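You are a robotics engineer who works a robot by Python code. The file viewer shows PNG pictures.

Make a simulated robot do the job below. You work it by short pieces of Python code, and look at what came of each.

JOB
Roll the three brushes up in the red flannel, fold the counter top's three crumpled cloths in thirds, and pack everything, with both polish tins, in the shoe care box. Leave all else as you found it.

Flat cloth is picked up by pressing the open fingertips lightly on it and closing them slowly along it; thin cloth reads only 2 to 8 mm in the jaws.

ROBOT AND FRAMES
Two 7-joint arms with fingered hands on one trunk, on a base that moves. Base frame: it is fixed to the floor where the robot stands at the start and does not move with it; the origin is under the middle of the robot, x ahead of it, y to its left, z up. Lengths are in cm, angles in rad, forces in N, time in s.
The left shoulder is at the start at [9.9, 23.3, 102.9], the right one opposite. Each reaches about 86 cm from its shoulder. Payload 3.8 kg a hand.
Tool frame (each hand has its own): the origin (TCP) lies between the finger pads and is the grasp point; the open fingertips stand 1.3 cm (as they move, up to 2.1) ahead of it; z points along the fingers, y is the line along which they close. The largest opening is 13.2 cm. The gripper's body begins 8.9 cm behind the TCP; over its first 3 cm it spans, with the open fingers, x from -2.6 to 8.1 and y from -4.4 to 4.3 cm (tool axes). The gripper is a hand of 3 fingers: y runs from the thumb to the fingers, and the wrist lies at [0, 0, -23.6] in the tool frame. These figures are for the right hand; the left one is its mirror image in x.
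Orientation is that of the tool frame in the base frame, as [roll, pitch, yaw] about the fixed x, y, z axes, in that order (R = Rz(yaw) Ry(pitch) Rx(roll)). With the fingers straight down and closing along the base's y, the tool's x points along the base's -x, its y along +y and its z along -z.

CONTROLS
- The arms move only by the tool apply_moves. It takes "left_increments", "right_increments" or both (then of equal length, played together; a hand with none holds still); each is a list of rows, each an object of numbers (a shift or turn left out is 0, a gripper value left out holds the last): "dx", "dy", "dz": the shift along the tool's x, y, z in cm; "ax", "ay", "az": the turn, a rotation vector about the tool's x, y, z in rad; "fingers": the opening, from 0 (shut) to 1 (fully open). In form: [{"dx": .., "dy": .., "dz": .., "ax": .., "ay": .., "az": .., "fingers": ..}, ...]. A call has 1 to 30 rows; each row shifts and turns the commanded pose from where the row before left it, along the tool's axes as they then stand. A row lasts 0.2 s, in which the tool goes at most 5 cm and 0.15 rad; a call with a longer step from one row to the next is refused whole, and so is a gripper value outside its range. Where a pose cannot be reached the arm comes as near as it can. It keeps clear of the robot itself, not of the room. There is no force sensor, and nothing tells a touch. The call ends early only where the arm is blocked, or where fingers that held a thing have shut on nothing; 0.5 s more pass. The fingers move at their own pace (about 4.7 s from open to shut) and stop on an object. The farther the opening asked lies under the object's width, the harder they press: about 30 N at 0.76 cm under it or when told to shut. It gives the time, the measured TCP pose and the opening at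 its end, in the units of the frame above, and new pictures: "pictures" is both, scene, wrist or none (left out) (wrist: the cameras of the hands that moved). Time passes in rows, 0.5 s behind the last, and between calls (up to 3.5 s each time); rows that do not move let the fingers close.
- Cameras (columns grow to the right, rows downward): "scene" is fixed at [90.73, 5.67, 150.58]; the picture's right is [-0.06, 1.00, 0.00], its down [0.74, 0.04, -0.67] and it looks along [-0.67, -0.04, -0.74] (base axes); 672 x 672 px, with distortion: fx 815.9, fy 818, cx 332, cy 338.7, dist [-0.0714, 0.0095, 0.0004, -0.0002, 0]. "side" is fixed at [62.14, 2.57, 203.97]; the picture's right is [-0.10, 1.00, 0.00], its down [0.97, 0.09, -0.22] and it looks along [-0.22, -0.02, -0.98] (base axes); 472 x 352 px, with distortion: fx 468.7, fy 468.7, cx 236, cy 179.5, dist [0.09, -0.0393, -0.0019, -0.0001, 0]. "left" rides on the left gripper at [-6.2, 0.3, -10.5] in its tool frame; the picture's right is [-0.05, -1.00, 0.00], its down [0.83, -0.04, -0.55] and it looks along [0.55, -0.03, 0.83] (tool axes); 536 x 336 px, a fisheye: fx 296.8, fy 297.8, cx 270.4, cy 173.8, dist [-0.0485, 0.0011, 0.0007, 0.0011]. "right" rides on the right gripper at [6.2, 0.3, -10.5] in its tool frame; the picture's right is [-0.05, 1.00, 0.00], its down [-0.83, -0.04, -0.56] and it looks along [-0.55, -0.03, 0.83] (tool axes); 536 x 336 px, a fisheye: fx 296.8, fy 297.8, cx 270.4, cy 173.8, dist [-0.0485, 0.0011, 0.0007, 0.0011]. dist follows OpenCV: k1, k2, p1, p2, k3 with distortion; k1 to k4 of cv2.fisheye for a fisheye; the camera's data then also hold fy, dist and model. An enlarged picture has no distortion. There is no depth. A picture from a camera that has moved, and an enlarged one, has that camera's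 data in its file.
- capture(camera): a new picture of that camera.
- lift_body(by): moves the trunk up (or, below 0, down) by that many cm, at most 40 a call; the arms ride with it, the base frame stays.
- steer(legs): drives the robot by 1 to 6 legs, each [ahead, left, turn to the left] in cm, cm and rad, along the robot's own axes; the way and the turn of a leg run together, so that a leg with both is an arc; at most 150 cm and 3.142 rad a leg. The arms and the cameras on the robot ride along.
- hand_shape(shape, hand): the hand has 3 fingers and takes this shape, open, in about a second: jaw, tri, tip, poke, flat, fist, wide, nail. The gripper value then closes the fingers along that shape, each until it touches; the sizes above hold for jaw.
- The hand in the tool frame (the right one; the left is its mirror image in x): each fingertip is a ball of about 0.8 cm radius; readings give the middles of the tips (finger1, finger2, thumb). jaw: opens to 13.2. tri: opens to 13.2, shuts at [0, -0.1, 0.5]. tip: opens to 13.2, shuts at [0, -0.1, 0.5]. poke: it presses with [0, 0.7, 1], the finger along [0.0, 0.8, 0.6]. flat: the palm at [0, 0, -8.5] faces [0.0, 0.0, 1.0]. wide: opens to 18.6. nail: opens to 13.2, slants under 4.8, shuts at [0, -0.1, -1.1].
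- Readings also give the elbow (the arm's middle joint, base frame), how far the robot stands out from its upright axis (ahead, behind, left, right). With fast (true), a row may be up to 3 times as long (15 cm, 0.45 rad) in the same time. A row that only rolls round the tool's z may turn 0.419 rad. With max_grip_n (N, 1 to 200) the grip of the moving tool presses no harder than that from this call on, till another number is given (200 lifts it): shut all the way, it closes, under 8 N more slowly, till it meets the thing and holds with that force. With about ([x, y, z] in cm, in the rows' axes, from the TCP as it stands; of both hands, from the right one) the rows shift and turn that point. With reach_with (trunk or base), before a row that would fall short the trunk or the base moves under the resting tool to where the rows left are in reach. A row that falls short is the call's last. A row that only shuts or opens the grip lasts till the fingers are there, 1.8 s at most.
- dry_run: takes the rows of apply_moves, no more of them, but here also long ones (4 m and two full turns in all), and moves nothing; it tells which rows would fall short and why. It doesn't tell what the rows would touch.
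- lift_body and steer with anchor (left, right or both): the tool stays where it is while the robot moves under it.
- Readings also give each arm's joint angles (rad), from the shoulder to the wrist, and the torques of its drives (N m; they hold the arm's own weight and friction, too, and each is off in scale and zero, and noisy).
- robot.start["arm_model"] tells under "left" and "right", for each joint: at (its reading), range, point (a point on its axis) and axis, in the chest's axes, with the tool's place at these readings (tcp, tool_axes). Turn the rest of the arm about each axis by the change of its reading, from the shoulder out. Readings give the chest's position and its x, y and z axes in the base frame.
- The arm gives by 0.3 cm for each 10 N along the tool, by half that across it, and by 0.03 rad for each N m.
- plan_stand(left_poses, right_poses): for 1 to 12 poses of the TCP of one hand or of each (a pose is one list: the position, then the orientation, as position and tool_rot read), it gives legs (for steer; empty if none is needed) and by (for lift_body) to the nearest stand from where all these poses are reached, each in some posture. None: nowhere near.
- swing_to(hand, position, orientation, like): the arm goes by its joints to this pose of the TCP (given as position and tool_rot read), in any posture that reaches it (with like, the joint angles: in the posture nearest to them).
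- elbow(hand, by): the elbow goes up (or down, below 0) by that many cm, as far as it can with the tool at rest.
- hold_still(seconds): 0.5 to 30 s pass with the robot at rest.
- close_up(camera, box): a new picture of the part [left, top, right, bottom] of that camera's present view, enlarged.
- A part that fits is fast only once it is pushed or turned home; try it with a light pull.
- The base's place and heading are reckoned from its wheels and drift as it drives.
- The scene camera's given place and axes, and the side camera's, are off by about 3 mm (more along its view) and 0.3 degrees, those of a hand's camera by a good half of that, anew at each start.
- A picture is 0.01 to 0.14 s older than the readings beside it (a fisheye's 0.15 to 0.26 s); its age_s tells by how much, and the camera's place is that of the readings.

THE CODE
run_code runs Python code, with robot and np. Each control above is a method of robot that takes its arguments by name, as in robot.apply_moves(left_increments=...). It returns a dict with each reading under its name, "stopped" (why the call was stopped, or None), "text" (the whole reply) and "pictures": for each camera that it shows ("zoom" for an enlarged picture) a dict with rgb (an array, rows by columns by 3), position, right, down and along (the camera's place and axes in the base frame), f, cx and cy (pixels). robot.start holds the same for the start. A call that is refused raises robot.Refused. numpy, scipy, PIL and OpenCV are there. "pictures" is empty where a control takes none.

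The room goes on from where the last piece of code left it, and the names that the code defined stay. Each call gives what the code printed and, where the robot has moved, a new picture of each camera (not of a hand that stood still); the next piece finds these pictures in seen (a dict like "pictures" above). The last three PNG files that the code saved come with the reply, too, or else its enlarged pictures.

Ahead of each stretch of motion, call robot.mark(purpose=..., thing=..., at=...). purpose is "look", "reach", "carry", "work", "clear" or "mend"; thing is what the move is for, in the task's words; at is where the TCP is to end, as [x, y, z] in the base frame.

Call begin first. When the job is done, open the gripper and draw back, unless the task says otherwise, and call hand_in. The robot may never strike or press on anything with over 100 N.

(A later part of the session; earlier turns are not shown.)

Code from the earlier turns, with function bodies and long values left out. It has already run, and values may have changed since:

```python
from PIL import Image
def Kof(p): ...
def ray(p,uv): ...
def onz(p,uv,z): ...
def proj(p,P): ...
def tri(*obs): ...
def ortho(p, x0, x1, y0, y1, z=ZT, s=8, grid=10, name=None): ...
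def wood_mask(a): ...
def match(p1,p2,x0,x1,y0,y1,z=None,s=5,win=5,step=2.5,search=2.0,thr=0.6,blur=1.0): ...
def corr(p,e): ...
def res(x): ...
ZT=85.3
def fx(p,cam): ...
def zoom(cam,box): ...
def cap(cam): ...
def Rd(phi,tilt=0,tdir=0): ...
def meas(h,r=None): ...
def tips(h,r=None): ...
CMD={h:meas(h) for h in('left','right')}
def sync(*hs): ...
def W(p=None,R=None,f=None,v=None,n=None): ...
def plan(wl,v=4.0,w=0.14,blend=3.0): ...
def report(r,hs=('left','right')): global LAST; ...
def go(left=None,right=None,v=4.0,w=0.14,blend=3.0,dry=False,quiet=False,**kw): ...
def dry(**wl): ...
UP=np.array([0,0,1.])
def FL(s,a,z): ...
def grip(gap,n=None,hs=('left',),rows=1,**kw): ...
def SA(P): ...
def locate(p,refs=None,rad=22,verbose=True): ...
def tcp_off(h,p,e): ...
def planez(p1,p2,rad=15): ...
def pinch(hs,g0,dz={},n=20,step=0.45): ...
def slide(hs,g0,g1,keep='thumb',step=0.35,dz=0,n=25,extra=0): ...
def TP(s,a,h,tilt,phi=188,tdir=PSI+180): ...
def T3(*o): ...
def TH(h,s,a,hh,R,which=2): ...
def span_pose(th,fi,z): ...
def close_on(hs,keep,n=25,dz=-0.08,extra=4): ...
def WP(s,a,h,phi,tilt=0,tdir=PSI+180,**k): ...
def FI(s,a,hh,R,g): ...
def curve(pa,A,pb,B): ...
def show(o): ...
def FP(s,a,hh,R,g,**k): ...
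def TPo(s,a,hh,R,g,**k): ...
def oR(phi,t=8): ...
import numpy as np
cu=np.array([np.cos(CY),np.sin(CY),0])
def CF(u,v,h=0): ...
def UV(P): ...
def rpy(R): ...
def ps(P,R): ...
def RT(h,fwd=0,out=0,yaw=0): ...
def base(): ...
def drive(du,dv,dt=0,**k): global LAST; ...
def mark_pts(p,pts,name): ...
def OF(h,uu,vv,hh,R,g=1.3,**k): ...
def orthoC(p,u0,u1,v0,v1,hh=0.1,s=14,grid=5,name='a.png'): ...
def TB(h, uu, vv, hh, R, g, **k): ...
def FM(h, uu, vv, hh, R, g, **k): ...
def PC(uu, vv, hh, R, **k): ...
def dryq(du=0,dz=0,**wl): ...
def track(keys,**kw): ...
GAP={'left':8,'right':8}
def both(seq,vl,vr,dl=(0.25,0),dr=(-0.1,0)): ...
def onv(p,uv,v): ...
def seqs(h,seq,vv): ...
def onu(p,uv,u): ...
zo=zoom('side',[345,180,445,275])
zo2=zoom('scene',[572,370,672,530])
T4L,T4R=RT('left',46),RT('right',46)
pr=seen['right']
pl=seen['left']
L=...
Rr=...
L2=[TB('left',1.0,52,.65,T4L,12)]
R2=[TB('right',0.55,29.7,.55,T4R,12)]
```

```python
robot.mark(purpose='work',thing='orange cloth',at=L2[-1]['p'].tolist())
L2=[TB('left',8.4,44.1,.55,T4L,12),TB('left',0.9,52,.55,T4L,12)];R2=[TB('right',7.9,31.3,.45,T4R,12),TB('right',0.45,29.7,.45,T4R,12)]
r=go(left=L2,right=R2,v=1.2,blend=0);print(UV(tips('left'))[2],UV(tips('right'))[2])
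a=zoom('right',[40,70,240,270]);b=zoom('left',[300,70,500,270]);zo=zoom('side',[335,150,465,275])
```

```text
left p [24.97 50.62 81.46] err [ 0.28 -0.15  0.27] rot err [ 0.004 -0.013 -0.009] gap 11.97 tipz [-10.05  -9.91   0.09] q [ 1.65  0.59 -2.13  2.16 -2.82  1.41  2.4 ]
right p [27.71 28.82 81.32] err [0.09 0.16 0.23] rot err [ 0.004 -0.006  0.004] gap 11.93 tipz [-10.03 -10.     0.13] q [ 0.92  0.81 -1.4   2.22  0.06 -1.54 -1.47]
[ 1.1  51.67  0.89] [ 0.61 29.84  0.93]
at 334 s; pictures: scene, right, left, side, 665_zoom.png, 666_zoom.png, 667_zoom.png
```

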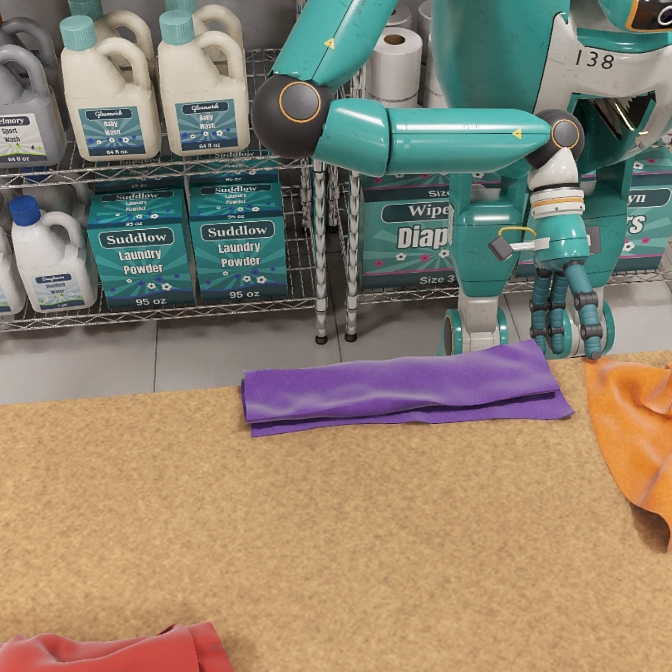

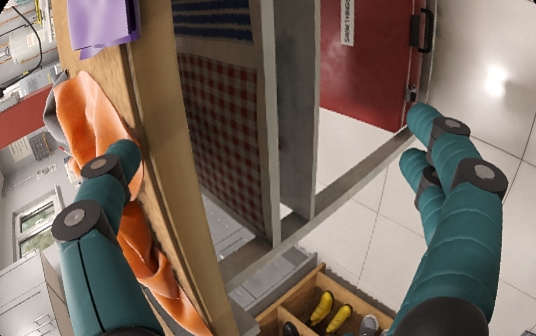

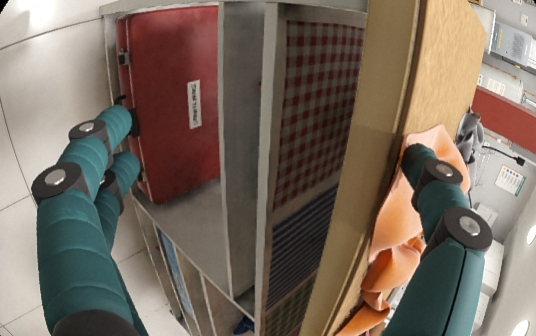

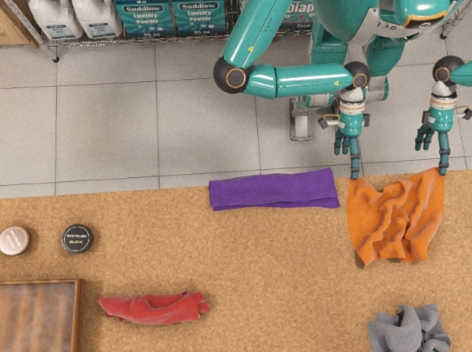

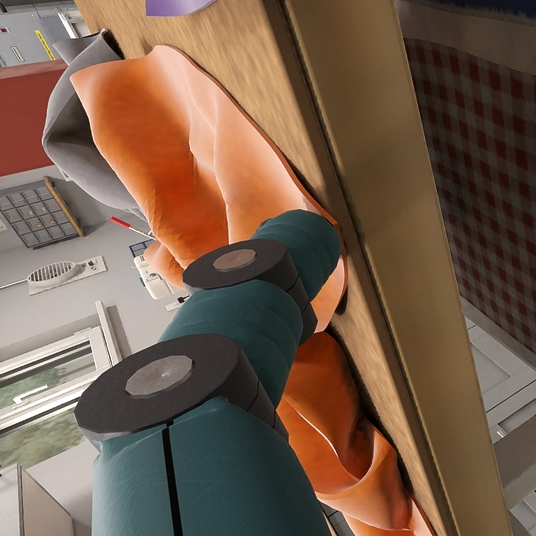

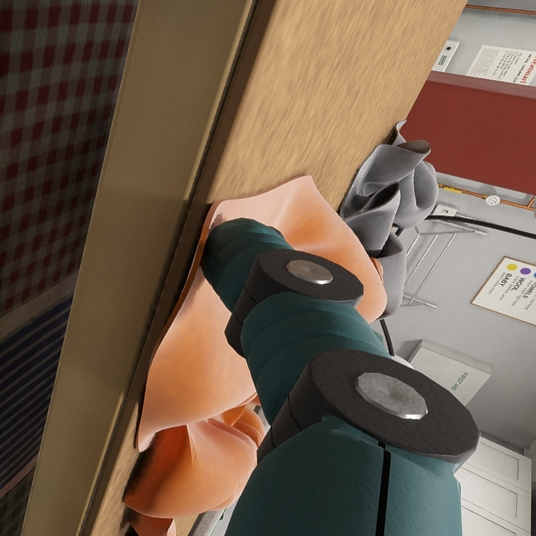

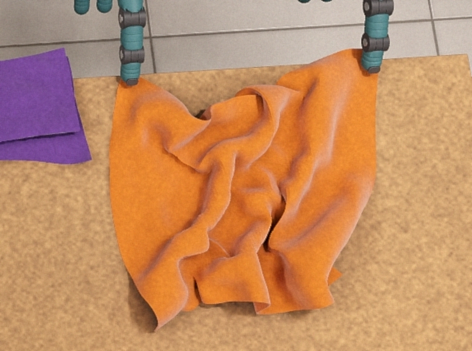

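```python
for uv in((117,88),(113,110),(140,80),(160,93),(378,80),(378,100),(360,49),(335,54)): print(uv,UV(onz(zo,uv,ZT+.1)))
print('thumbs world',UV(onz(zo,(130,70),ZT+.9)),UV(onz(zo,(371,58),ZT+.9)))
eL,eR=.45,0.0;vL,vR=50.9,29.7
r=track({'left':[((1.2,51.7,1.7),12,T4L,1),((eL+3.6,vL,1.9),6,T4L,11),((eL+3.6,vL,.55),6,T4L,2)],
         'right':[((.8,29.7,1.7),12,T4R,1),((eR+3.9,vR,1.9),6,T4R,11),((eR+3.9,vR,.45),6,T4R,2)]},max_grip_n=25)
a=zoom('right',[90,70,290,270]);b=zoom('left',[250,70,450,270]);zo=zoom('side',[335,150,465,275])
```

```text
(117, 88) [ 1.22 29.7   0.1 ]
(113, 110) [ 3.25 29.11  0.1 ]
(140, 80) [ 0.59 31.89  0.1 ]
(160, 93) [ 1.91 33.59  0.1 ]
(378, 80) [ 1.85 53.74  0.1 ]
(378, 100) [ 3.71 53.45  0.1 ]
(360, 49) [-1.16 52.53  0.1 ]
(335, 54) [-0.82 50.15  0.1 ]
thumbs world [-0.23 30.86  0.9 ] [-0.08 53.04  0.9 ]
left p [29.85 50.51 83.55] err [-0.18  0.04  0.2 ] rot err [ 0.003 -0.004 -0.   ] gap 6.14 tipz [-5.64 -5.64  0.14] q [ 1.72  0.62 -2.09  2.05 -2.72  1.26  2.31]
right p [32.96 29.59 83.48] err [-0.14  0.1   0.23] rot err [ 0.005 -0.006  0.002] gap 6.08 tipz [-5.74 -5.62  0.03] q [ 1.01  0.82 -1.32  2.11  0.2  -1.44 -1.53]
left [[-1.2, 52.18, -4.84], [-1.28, 49.74, -4.84], [3.99, 51.01, 0.94]] [[-1.21, 3.67, 0.64], [1.23, 3.72, 0.58], [-0.05, -4.09, 0.39]]
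right [[-1.54, 28.63, -4.94], [-1.36, 31.04, -4.82], [3.89, 29.81, 0.83]] [[1.19, 3.86, 0.47], [-1.22, 3.65, 0.52], [0.0, -4.06, 0.42]]
at 337 s; pictures: scene, right, left, side, 670_zoom.png, 671_zoom.png, 672_zoom.png
```

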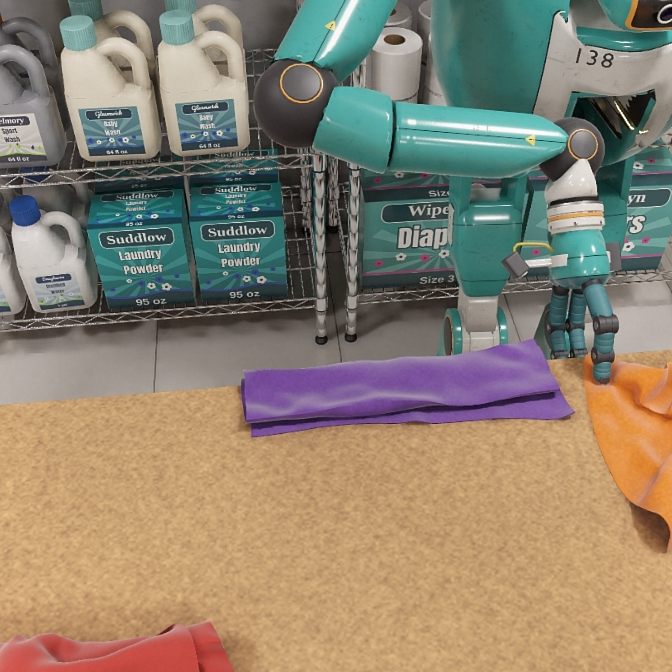

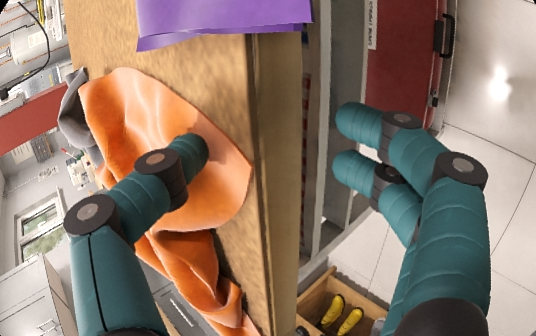

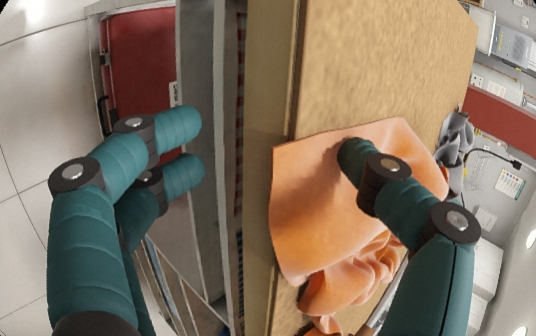

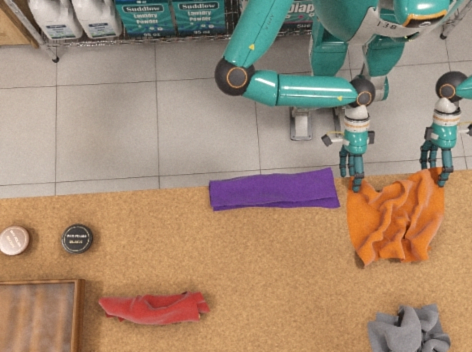

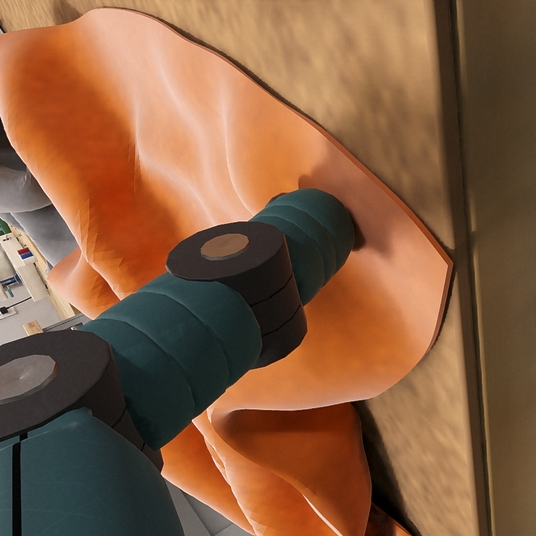

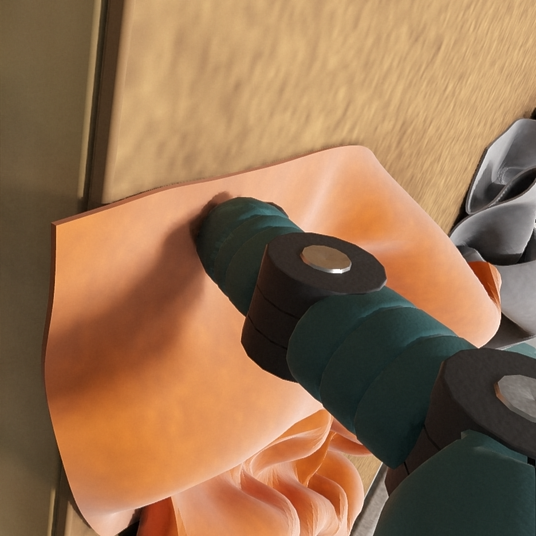

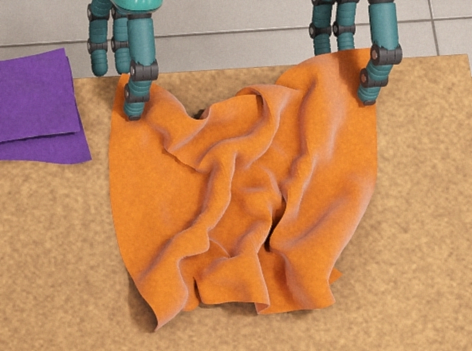

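```python
r=track({'left':[((eL+2.35,vL,.55),3,T4L,7)],'right':[((eR+1.3,vR,.45),1.8,T4R,7)]},max_grip_n=25)
a=zoom('right',[160,70,360,270]);b=zoom('left',[180,70,380,270])
```

```text
left p [29.81 50.57 84.54] err [-0.02  0.13  0.11] rot err [ 0.002 -0.001 -0.002] gap 3.5 tipz [-3.53 -3.55  0.32] q [ 1.74  0.64 -2.08  2.08 -2.7   1.26  2.3 ]
right p [31.94 29.47 84.92] err [-0.03  0.15  0.16] rot err [ 0.002 -0.001  0.002] gap 2.14 tipz [-2.79 -2.73  0.09] q [ 1.02  0.84 -1.31  2.18  0.22 -1.5  -1.53]
left [[-0.38, 52.19, -2.73], [-0.36, 49.89, -2.75], [3.1, 51.08, 1.12]] [[-1.15, 2.27, 0.48], [1.15, 2.27, 0.51], [-0.06, -2.92, 0.32]]
right [[-1.04, 28.71, -1.99], [-1.04, 31.01, -1.93], [1.67, 29.85, 0.89]] [[1.14, 1.71, 0.54], [-1.16, 1.67, 0.51], [0.0, -2.24, 0.5]]
at 340 s; pictures: scene, right, left, side, 675_zoom.png, 676_zoom.png
```

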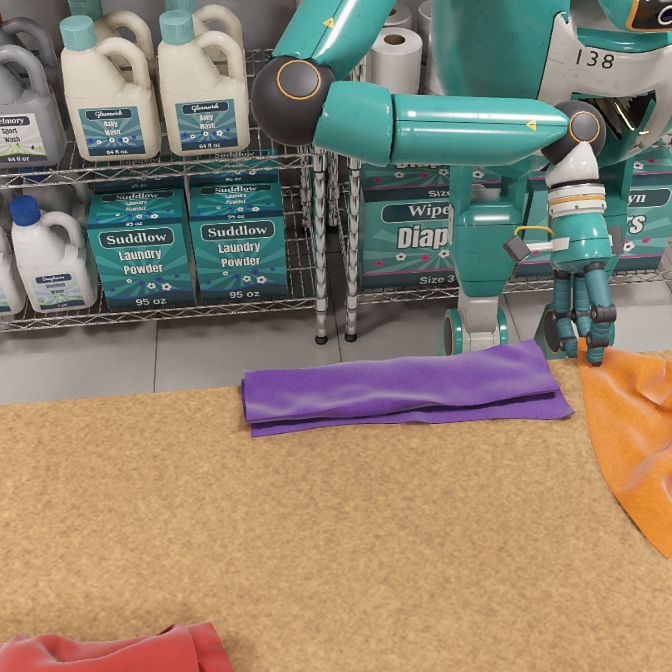

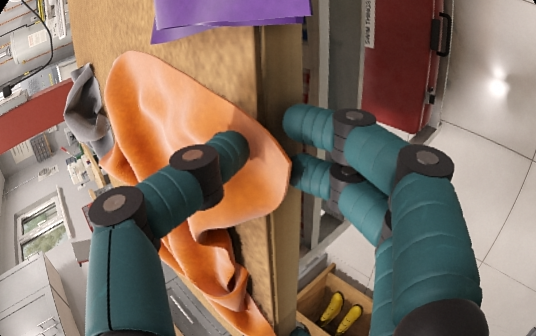

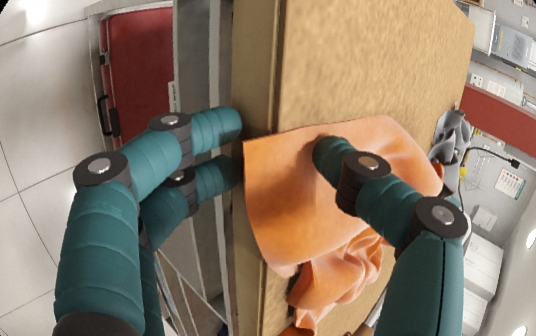

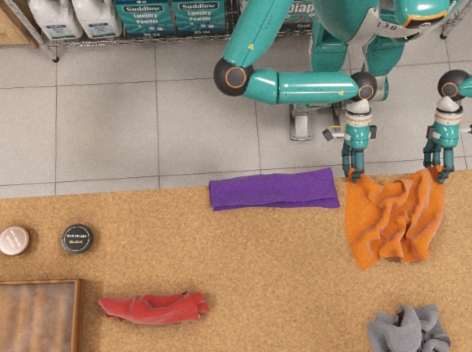

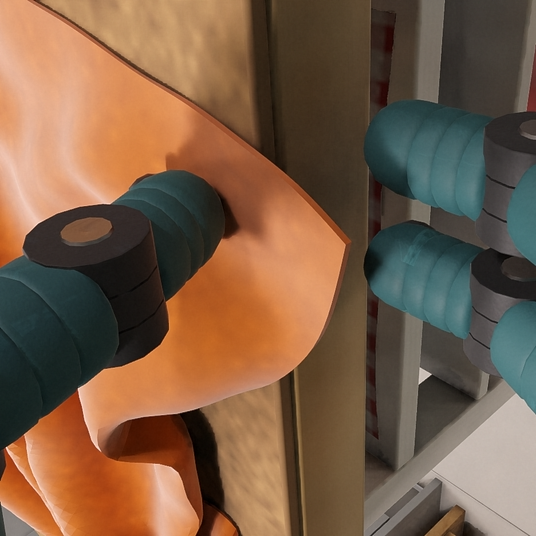

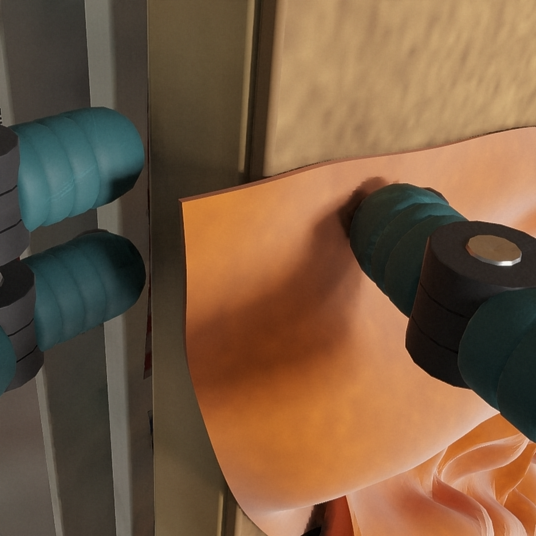

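```python
r=track({'left':[((eL+1.6,vL,.6),2.0,T4L,3),((eL+.9,vL,1.3),1.3,T4L,2),((eL-.2,vL,.95),0,T4L,4),((eL-.2,vL,.95),0,T4L,3)],
         'right':[((eR+.6,vR,.5),1.3,T4R,3),((eR+.2,vR,.9),0,T4R,2),((eR-.15,vR,.9),0,T4R,4),((eR-.15,vR,.9),0,T4R,3)]},max_grip_n=15)
a=zoom('right',[170,70,370,240]);b=zoom('left',[170,70,370,240])
```

```text
left p [28.34 50.36 85.99] err [0.   0.15 0.08] rot err [ 0.002  0.001 -0.002] gap 0.0 tipz [-0.58 -0.67  0.15] q [ 1.77  0.65 -2.07  2.15 -2.68  1.31  2.32]
right p [31.09 29.33 85.91] err [-0.06  0.13  0.05] rot err [ 0.002 -0.001  0.002] gap 0.0 tipz [-0.58 -0.49  0.23] q [ 1.03  0.84 -1.3   2.22  0.23 -1.53 -1.52]
left [[-0.32, 52.25, 0.22], [-0.38, 49.83, 0.13], [0.29, 51.1, 0.95]] [[-1.2, 0.12, 0.56], [1.22, 0.22, 0.58], [-0.06, -0.83, 0.49]]
right [[-0.74, 28.62, 0.22], [-0.78, 31.02, 0.31], [-0.13, 29.84, 1.03]] [[1.22, 0.03, 0.53], [-1.18, -0.01, 0.45], [0.0, -0.98, 0.41]]
at 343 s; pictures: scene, right, left, side, 679_zoom.png, 680_zoom.png
```

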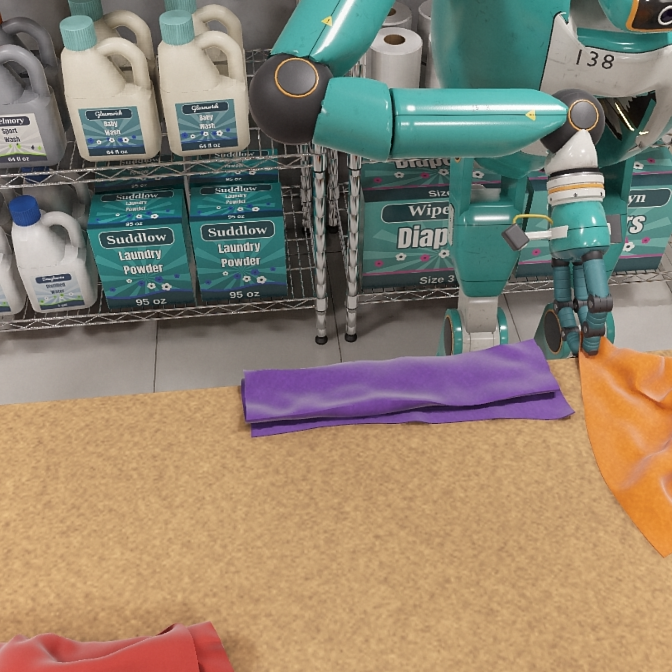

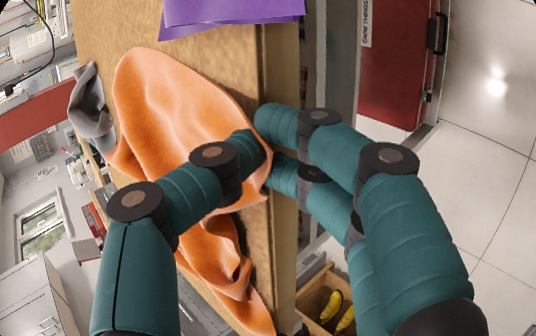

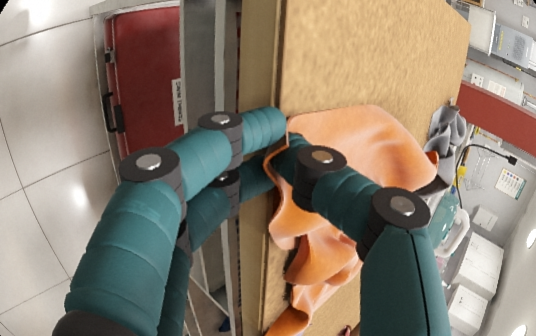

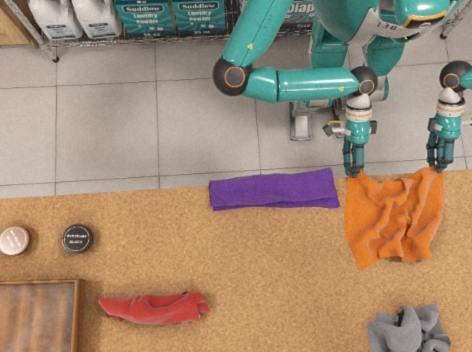

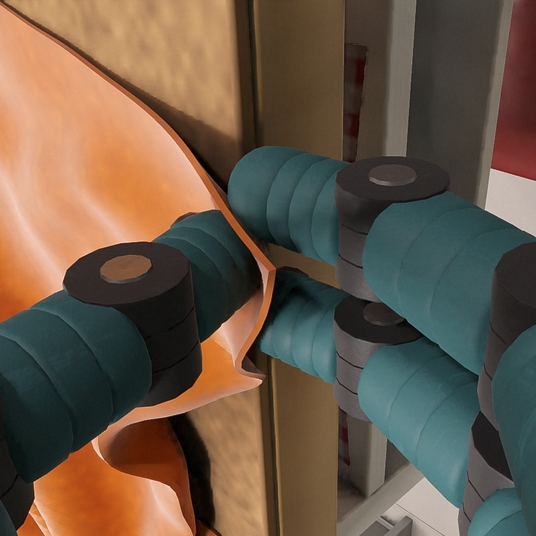

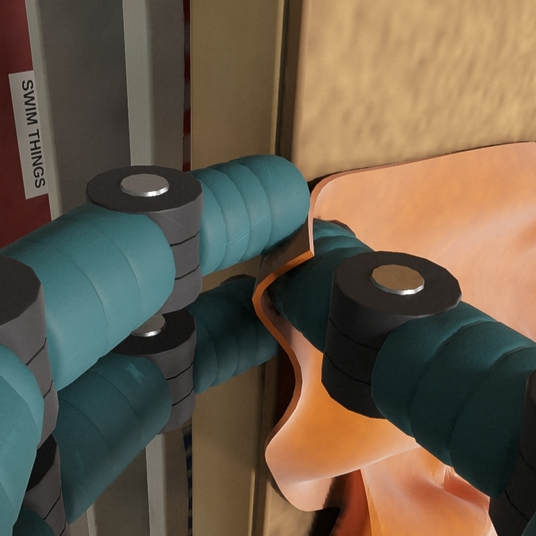

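```python
robot.mark(purpose='work',thing='orange cloth',at=CF(8,55,33).tolist())
L=[W(CMD['left'][0]-.3*cu+1.2*UP,T4L,v=.6),PC(2,53,10,RT('left',28)),PC(7,55.2,22,RT('left',15)),PC(9,55.5,33,RT('left',10))]
Rr=[W(CMD['right'][0]-.3*cu+1.2*UP,T4R),PC(2,30.3,10,RT('right',28)),PC(7,30.8,22,RT('right',15)),PC(9,30.5,33,RT('right',10))]
if dryq(left=L,right=Rr):
    r=go(left=L,right=Rr,v=2.2,blend=2);print(r['left_fingertips'],r['right_fingertips'])
```

```text
ok
left p [ 37.09  56.31 118.7 ] err [-0.03  0.1  -0.04] rot err [-0.003  0.005 -0.003] gap 0.0 tipz [32.07 31.99 32.26] q [ 2.25  0.85 -1.77  1.21 -1.05  1.5   0.73]
right p [ 40.87  31.62 118.75] err [-0.03  0.12  0.01] rot err [-0.003 -0.006  0.003] gap 0.0 tipz [32.13 32.14 32.42] q [ 1.92  0.76 -1.1   1.2   1.62 -1.83 -2.27]
[[-1.22, 0.16, 0.51], [1.22, 0.22, 0.58], [-0.06, -0.83, 0.49]] [[1.22, 0.03, 0.53], [-1.13, -0.11, 0.53], [0.0, -0.98, 0.41]]
at 347 s; pictures: scene, right, left, side
```

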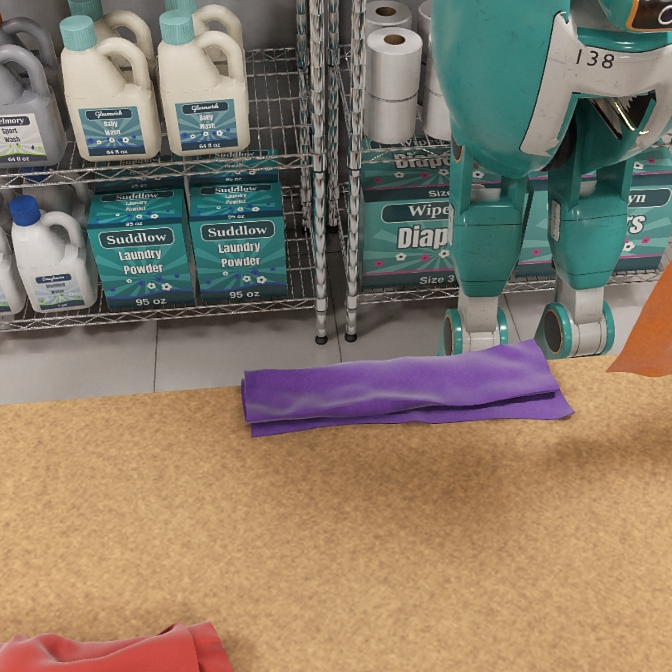

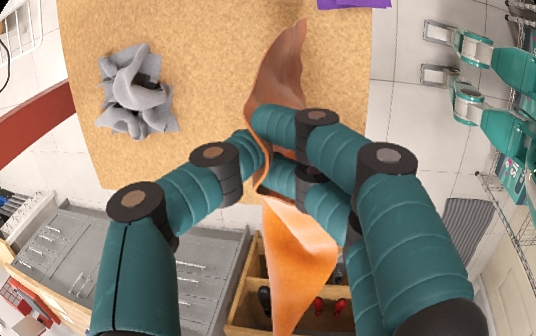

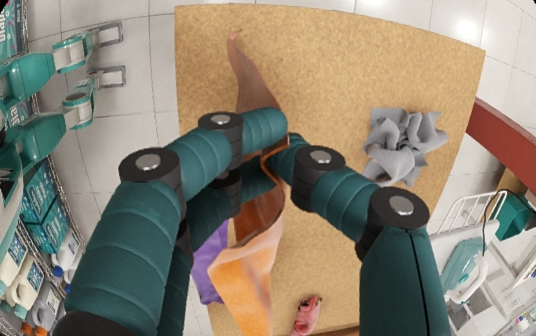

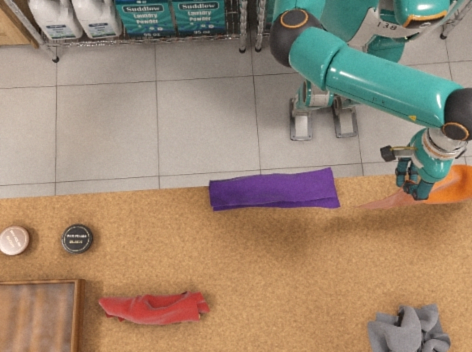

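```python
X,e=tri((cap('scene'),(608,371)),(cap('side'),(353,207)));print(UV(X),e)
if X[2]>ZT+3.5:
    robot.mark(purpose='carry',thing='orange cloth',at=CF(9,-10,33).tolist())
    r=drive(0,-38)
    zs=zoom('scene',[130,60,600,530]);zd=zoom('side',[150,130,350,280])
```

```text
[ 9.17 27.43  8.81] [0.12, 0.12]
base [-4.727e+01  4.150e+00  1.000e-02] None [61.0, 28.0, 40.0, 39.0]
at 354 s; pictures: scene, right, left, side, 688_zoom.png, 689_zoom.png
```

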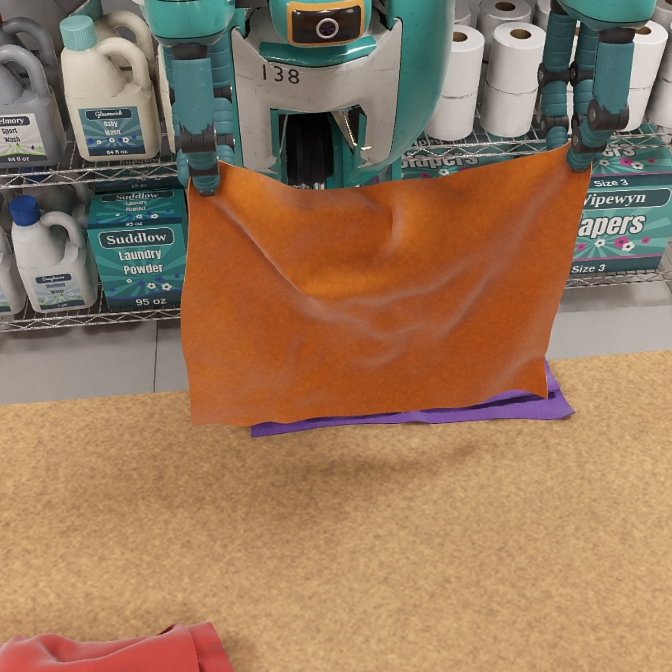

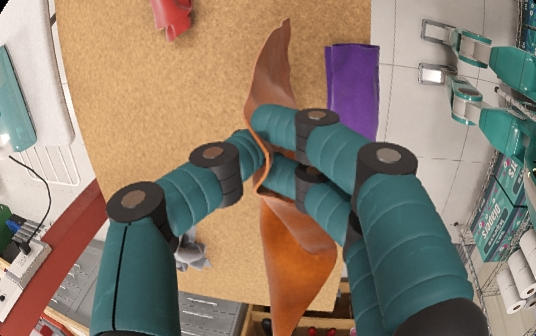

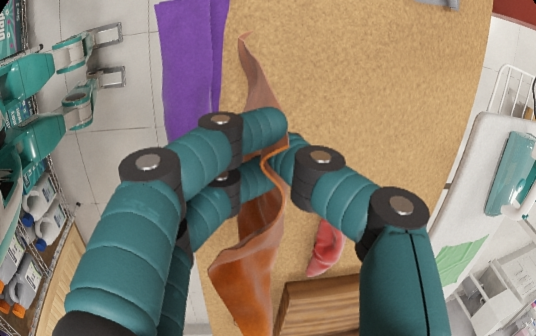

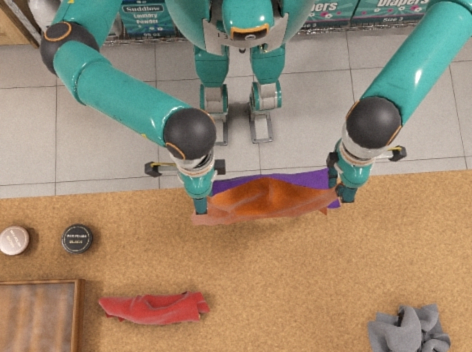

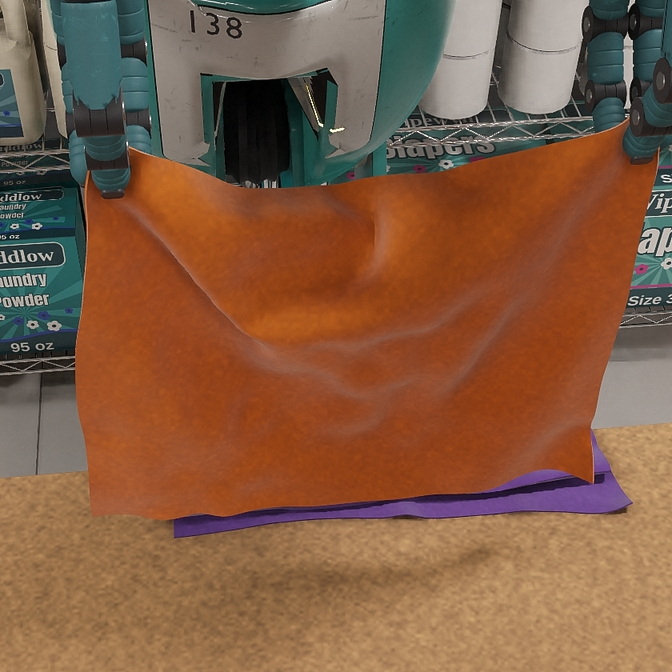

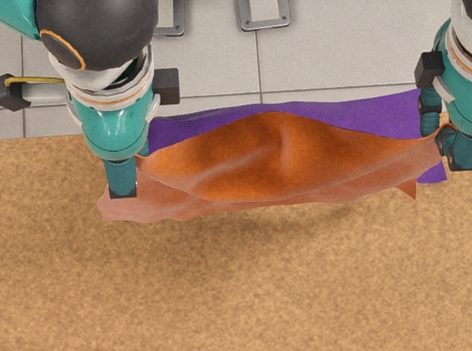

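```python
A,e=tri((zs,(91,516)),(zd,(102,220)));print(UV(A),e)
B,e=tri((zs,(594,484)),(zd,(415,198)));print(UV(B),e,np.linalg.norm(A-B))
top=[(128,146),(170,165),(220,186),(280,188),(340,185),(400,172),(480,160),(560,145),(626,122)]
pts=[X for X,e in curve(zs,top,zd,[(140,152),(155,152),(200,135),(240,120),(275,111),(310,120),(350,132),(400,140),(437,136),(445,128)])]
print(UV(np.array(pts)),np.linalg.norm(np.diff(np.array(pts),axis=0),axis=1).sum())
print(UV(CMD['left'][0]),UV(CMD['right'][0]))
```

```text
[ 11.08 -10.45   8.68] [0.06, 0.06]
[10.46 21.55  7.11] [0.03, 0.03] 32.045888971910266
[[ 9.26 -5.36 34.21]
 [ 8.98 -3.77 32.82]
 [ 7.79 -1.45 30.51]
 [ 6.54  1.66 29.22]
 [ 5.52  4.96 28.41]
 [ 6.16  7.96 29.49]
 [ 7.94 11.62 31.27]
 [ 9.09 15.1  32.74]
 [ 9.28 18.07 33.98]] 27.62548416878772
[ 8.6  18.09 33.4 ] [ 8.58 -6.97 33.46]
at 354 s; pictures: none, as the robot has not moved
```

```python
pr=cap('right');pl=cap('left');ps_=cap('scene')
print('purple corner world',UV(onz(ps_,(251,436),ZT+.1)),'right arm',UV(onz(pr,(326,45),ZT+.1)),'edge',UV(onz(pr,(371,10),ZT)))
a_=dict(left=[PC(9,20.0,31,RT('left',10))],right=[PC(8.7,-9.3,31,RT('right',10))])
r=go(**a_,v=.7);print(r['left_fingertips'],r['right_fingertips'])
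zs=zoom('scene',[110,70,630,530]);zd=zoom('side',[150,130,370,280])
```

```text
purple corner world [ 6.86 -5.92  0.1 ] right arm [ 6.14 -6.45  0.1 ] edge [ -0.42 -12.28   0.  ]
left p [ 42.53  21.1  116.74] err [ 0.04 -0.02 -0.  ] rot err [-0.002  0.003 -0.003] gap 0.0 tipz [30.11 30.03 30.3 ] q [ 2.22  0.89 -1.78  1.25 -1.08  1.46  0.72]
right p [ 46.65  -7.85 116.76] err [0.02 0.04 0.02] rot err [-0.002  0.002  0.003] gap 0.0 tipz [30.14 30.15 30.42] q [ 1.86  0.82 -1.09  1.26  1.61 -1.81 -2.28]
[[-1.22, 0.16, 0.51], [1.22, 0.22, 0.58], [-0.06, -0.83, 0.49]] [[1.22, 0.03, 0.53], [-1.13, -0.11, 0.53], [0.0, -0.98, 0.41]]
at 355 s; pictures: scene, right, left, side, 695_zoom.png, 696_zoom.png
```

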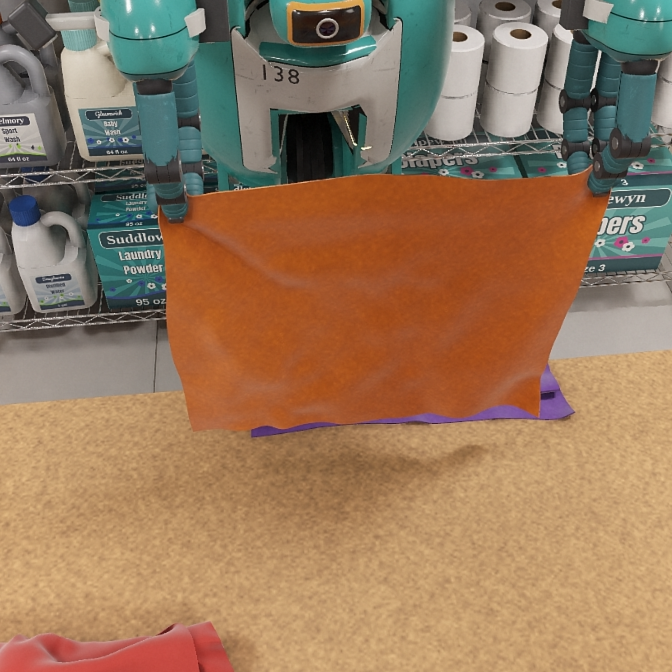

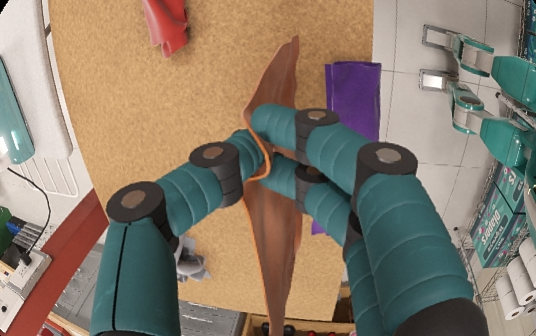

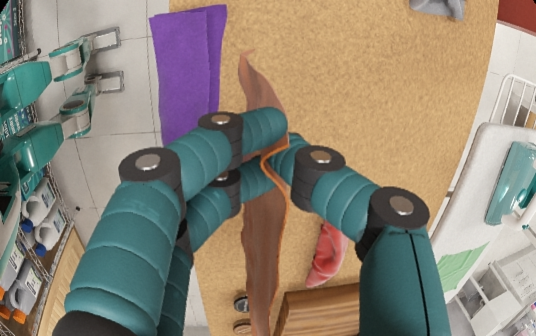

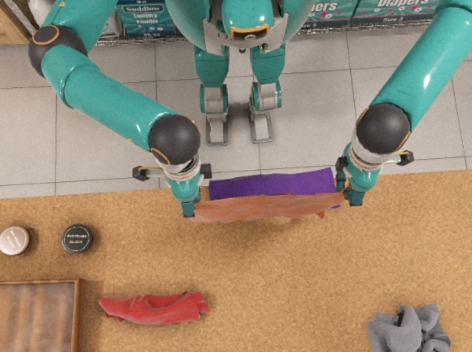

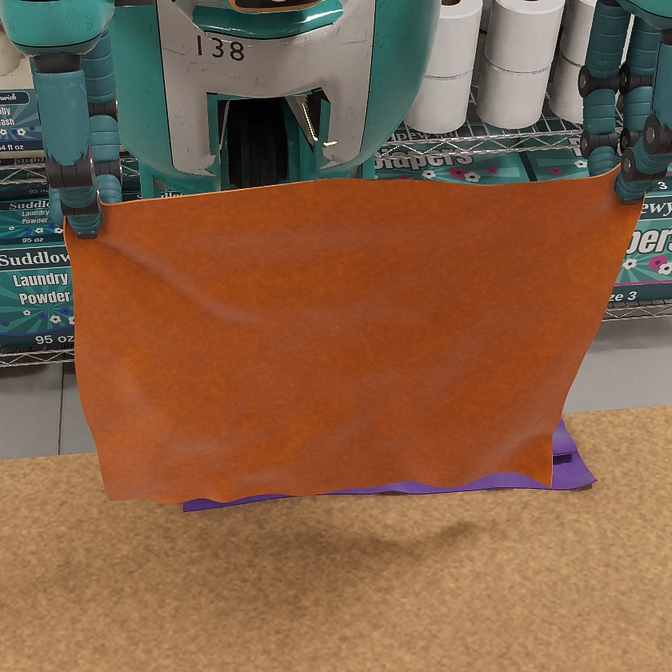

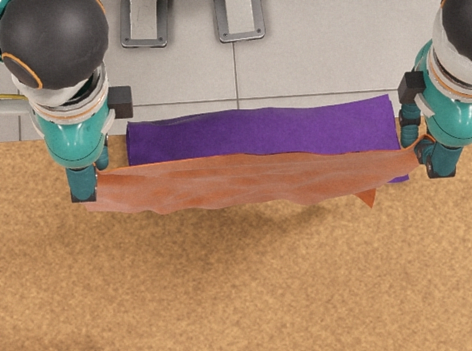

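```python
r=drive(0.5,-33,-0.01)
pr=seen['right'] if False else cap('right');pl=cap('left');pd=cap('side')
orthoC(pd,-8,20,-52,0,s=16,name='a.png')
```

```text
base [-4.683e+01 -2.840e+01 -3.000e-03] None [61.0, 28.0, 42.0, 41.0]
at 360 s; pictures: scene, right, left, side, a.png
```

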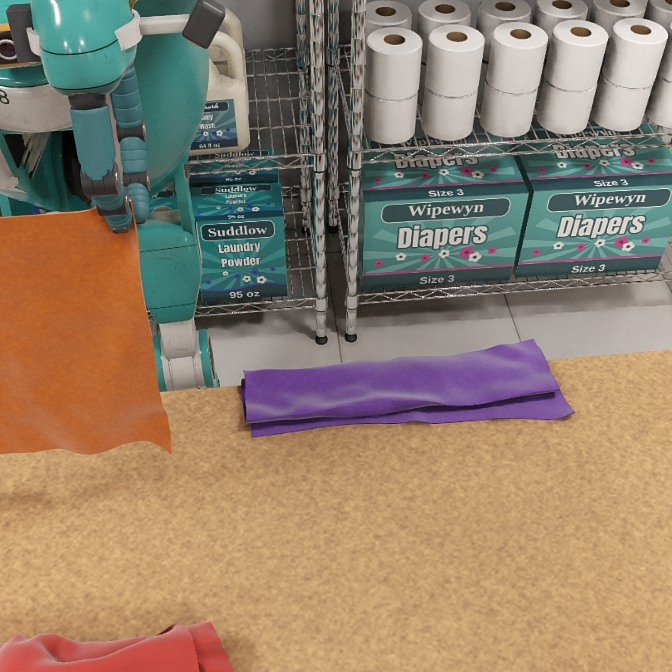

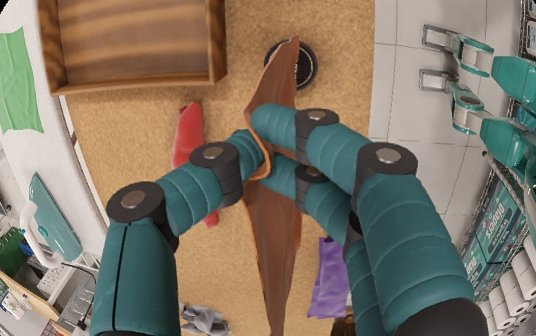

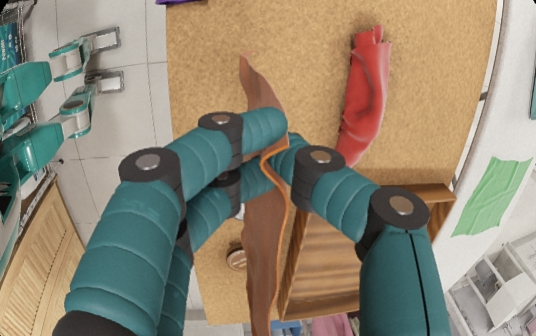

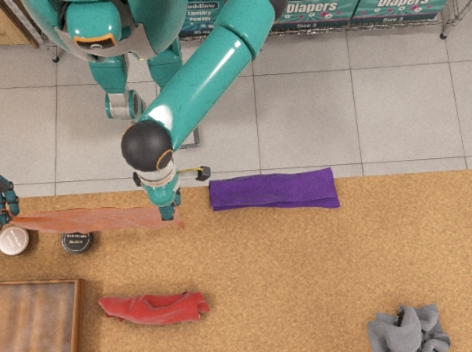

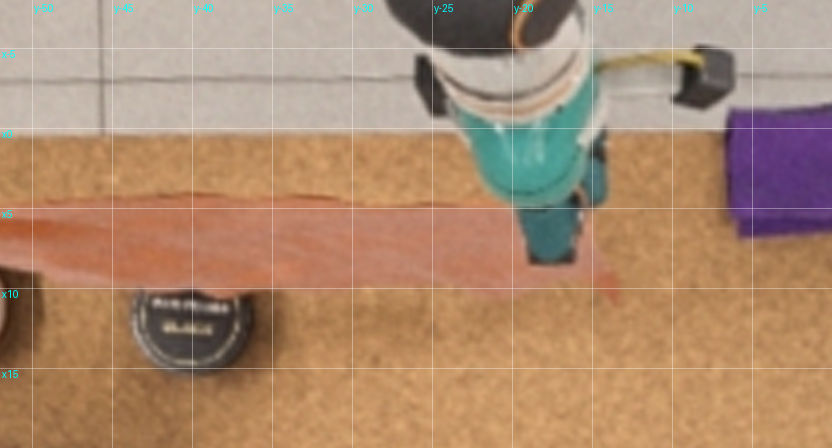

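```python
print('edge R',UV(onz(pr,(375,20),ZT)),UV(onz(pr,(373,100),ZT)),'edge L',UV(onz(pl,(167,40),ZT)),UV(onz(pl,(172,120),ZT)),'purple',UV(onz(pr,(320,237),ZT+.1)))
eR=float(UV(onz(pr,(374,60),ZT))[0]);eL=float(UV(onz(pl,(169,80),ZT))[0]);vL=float(UV(CMD['left'][0])[1])+.2;vR=float(UV(CMD['right'][0])[1])-.2;print(eL,eR,vL,vR)
def two(seq,dL=(0,0),dR=(0,0)):
    return dict(left=[PC(eL+u_+dL[0],vL,h_+dL[1],RT('left',t_)) for u_,h_,t_ in seq],right=[PC(eR+u_+dR[0],vR,h_+dR[1],RT('right',t_)) for u_,h_,t_ in seq])
```

```text
edge R [ -0.65 -46.49   0.  ] [ -0.9  -34.46   0.  ] edge L [  0.18 -12.45   0.  ] [  0.03 -24.81   0.  ] purple [ 5.99 -5.97  0.1 ]
0.13 -0.67 -13.020000000000001 -42.660000000000004
at 360 s; pictures: none, as the robot has not moved
```

```python
eR=-0.55;eL=0.05
a_=two([(6.3,26,10),(4.2,23.2,10),(0,20,10),(-4.6,18.7,10)])
robot.mark(purpose='work',thing='orange cloth',at=a_['left'][-1]['p'].tolist())
if dryq(**a_):
    r=go(**a_,v=1.4,blend=2);print(r['left_fingertips'],r['right_fingertips'])
    pd=cap('side');orthoC(pd,-8,20,-52,0,s=16,name='a.png')
```

```text
ok
left p [ 34.1  -13.68 104.5 ] err [ 0.   -0.11  0.06] rot err [-0.002 -0.    -0.001] gap 0.0 tipz [17.87 17.79 18.06] q [ 2.21  1.14 -1.88  2.06 -1.3   1.14  1.24]
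right p [ 37.96 -43.09 104.39] err [-0.03 -0.13 -0.05] rot err [-0.004 -0.005  0.001] gap 0.0 tipz [17.77 17.78 18.06] q [ 1.6   1.06 -1.08  2.07  1.59 -1.65 -1.79]
[[-1.22, 0.16, 0.51], [1.22, 0.22, 0.58], [-0.06, -0.83, 0.49]] [[1.22, 0.03, 0.53], [-1.13, -0.11, 0.53], [0.0, -0.98, 0.41]]
at 363 s; pictures: scene, right, left, side, a.png
```

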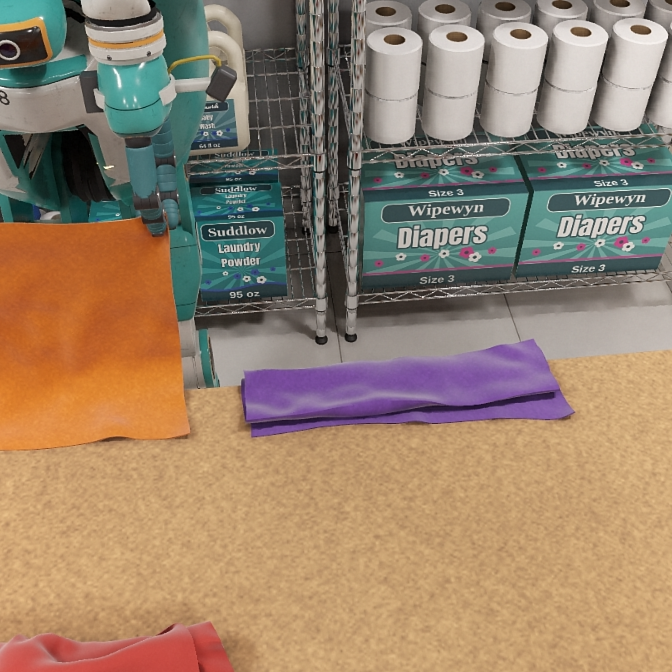

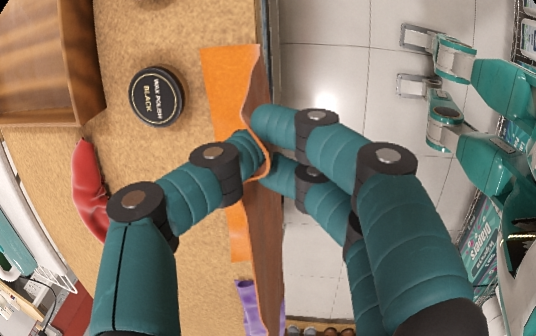

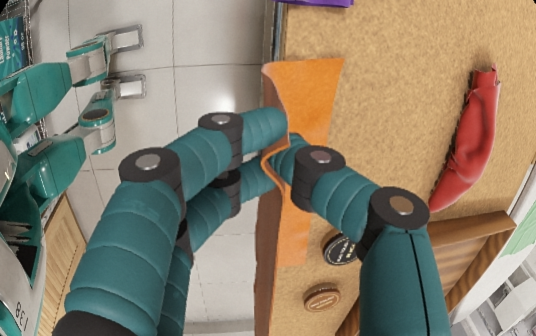

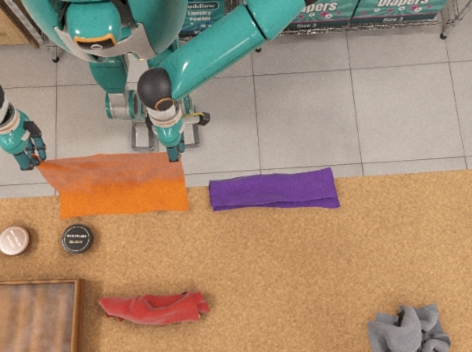

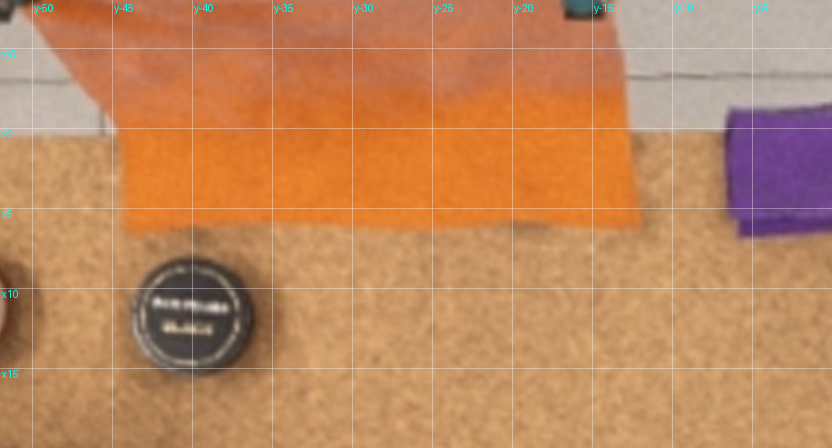

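```python
zs=zoom('scene',[40,200,290,450]);zd=zoom('side',[140,135,230,215]);b=zoom('left',[220,30,370,200])
```

```text
at 364 s; pictures: 707_zoom.png, 708_zoom.png, 709_zoom.png
```

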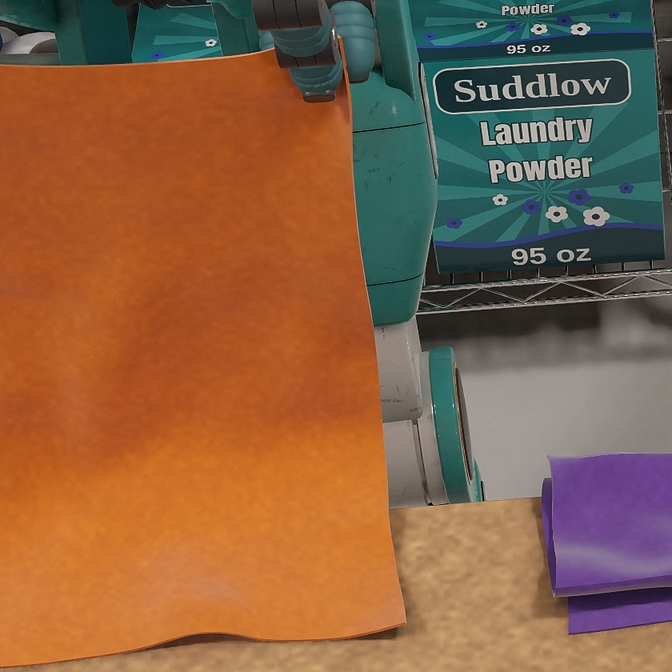

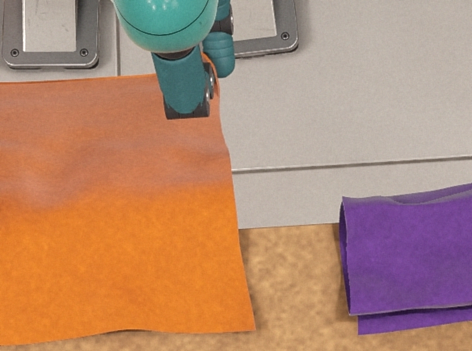

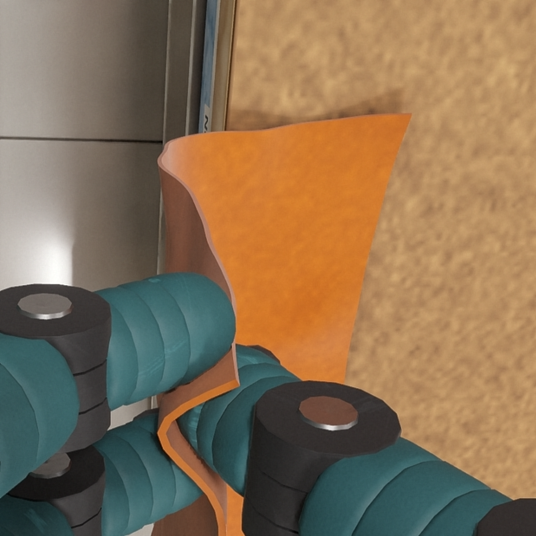

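```python
a_=two([(-3.4,14.3,10),(2.3,13.2,8),(6.8,9.7,6),(9.3,6.1,6)])
if dryq(**a_):
    r=go(**a_,v=1.3,blend=2);print(r['left_fingertips'],r['right_fingertips'])
    pd=cap('side');orthoC(pd,-8,20,-52,0,s=16,name='a.png');a=zoom('right',[300,30,480,170]);Image.fromarray(a['rgb']).save('b.png');b=zoom('left',[60,60,240,200]);Image.fromarray(b['rgb']).save('c.png')
```

```text
ok
left p [ 47.88 -11.58  91.85] err [ 0.01 -0.12  0.  ] rot err [-0.002 -0.    -0.002] gap 0.0 tipz [5.22 5.15 5.35] q [ 1.85  0.8  -1.88  1.38 -1.27  1.07  0.86]
right p [ 51.76 -40.91  91.81] err [-0.   -0.06 -0.04] rot err [-0.     0.002  0.004] gap 0.0 tipz [5.18 5.19 5.4 ] q [ 1.46  0.76 -1.21  1.39  1.41 -1.48 -2.23]
[[-1.22, 0.16, 0.51], [1.22, 0.22, 0.58], [-0.06, -0.83, 0.49]] [[1.22, 0.03, 0.53], [-1.13, -0.11, 0.53], [0.0, -0.98, 0.41]]
at 367 s; pictures: scene, right, left, side, a.png, b.png, c.png
```

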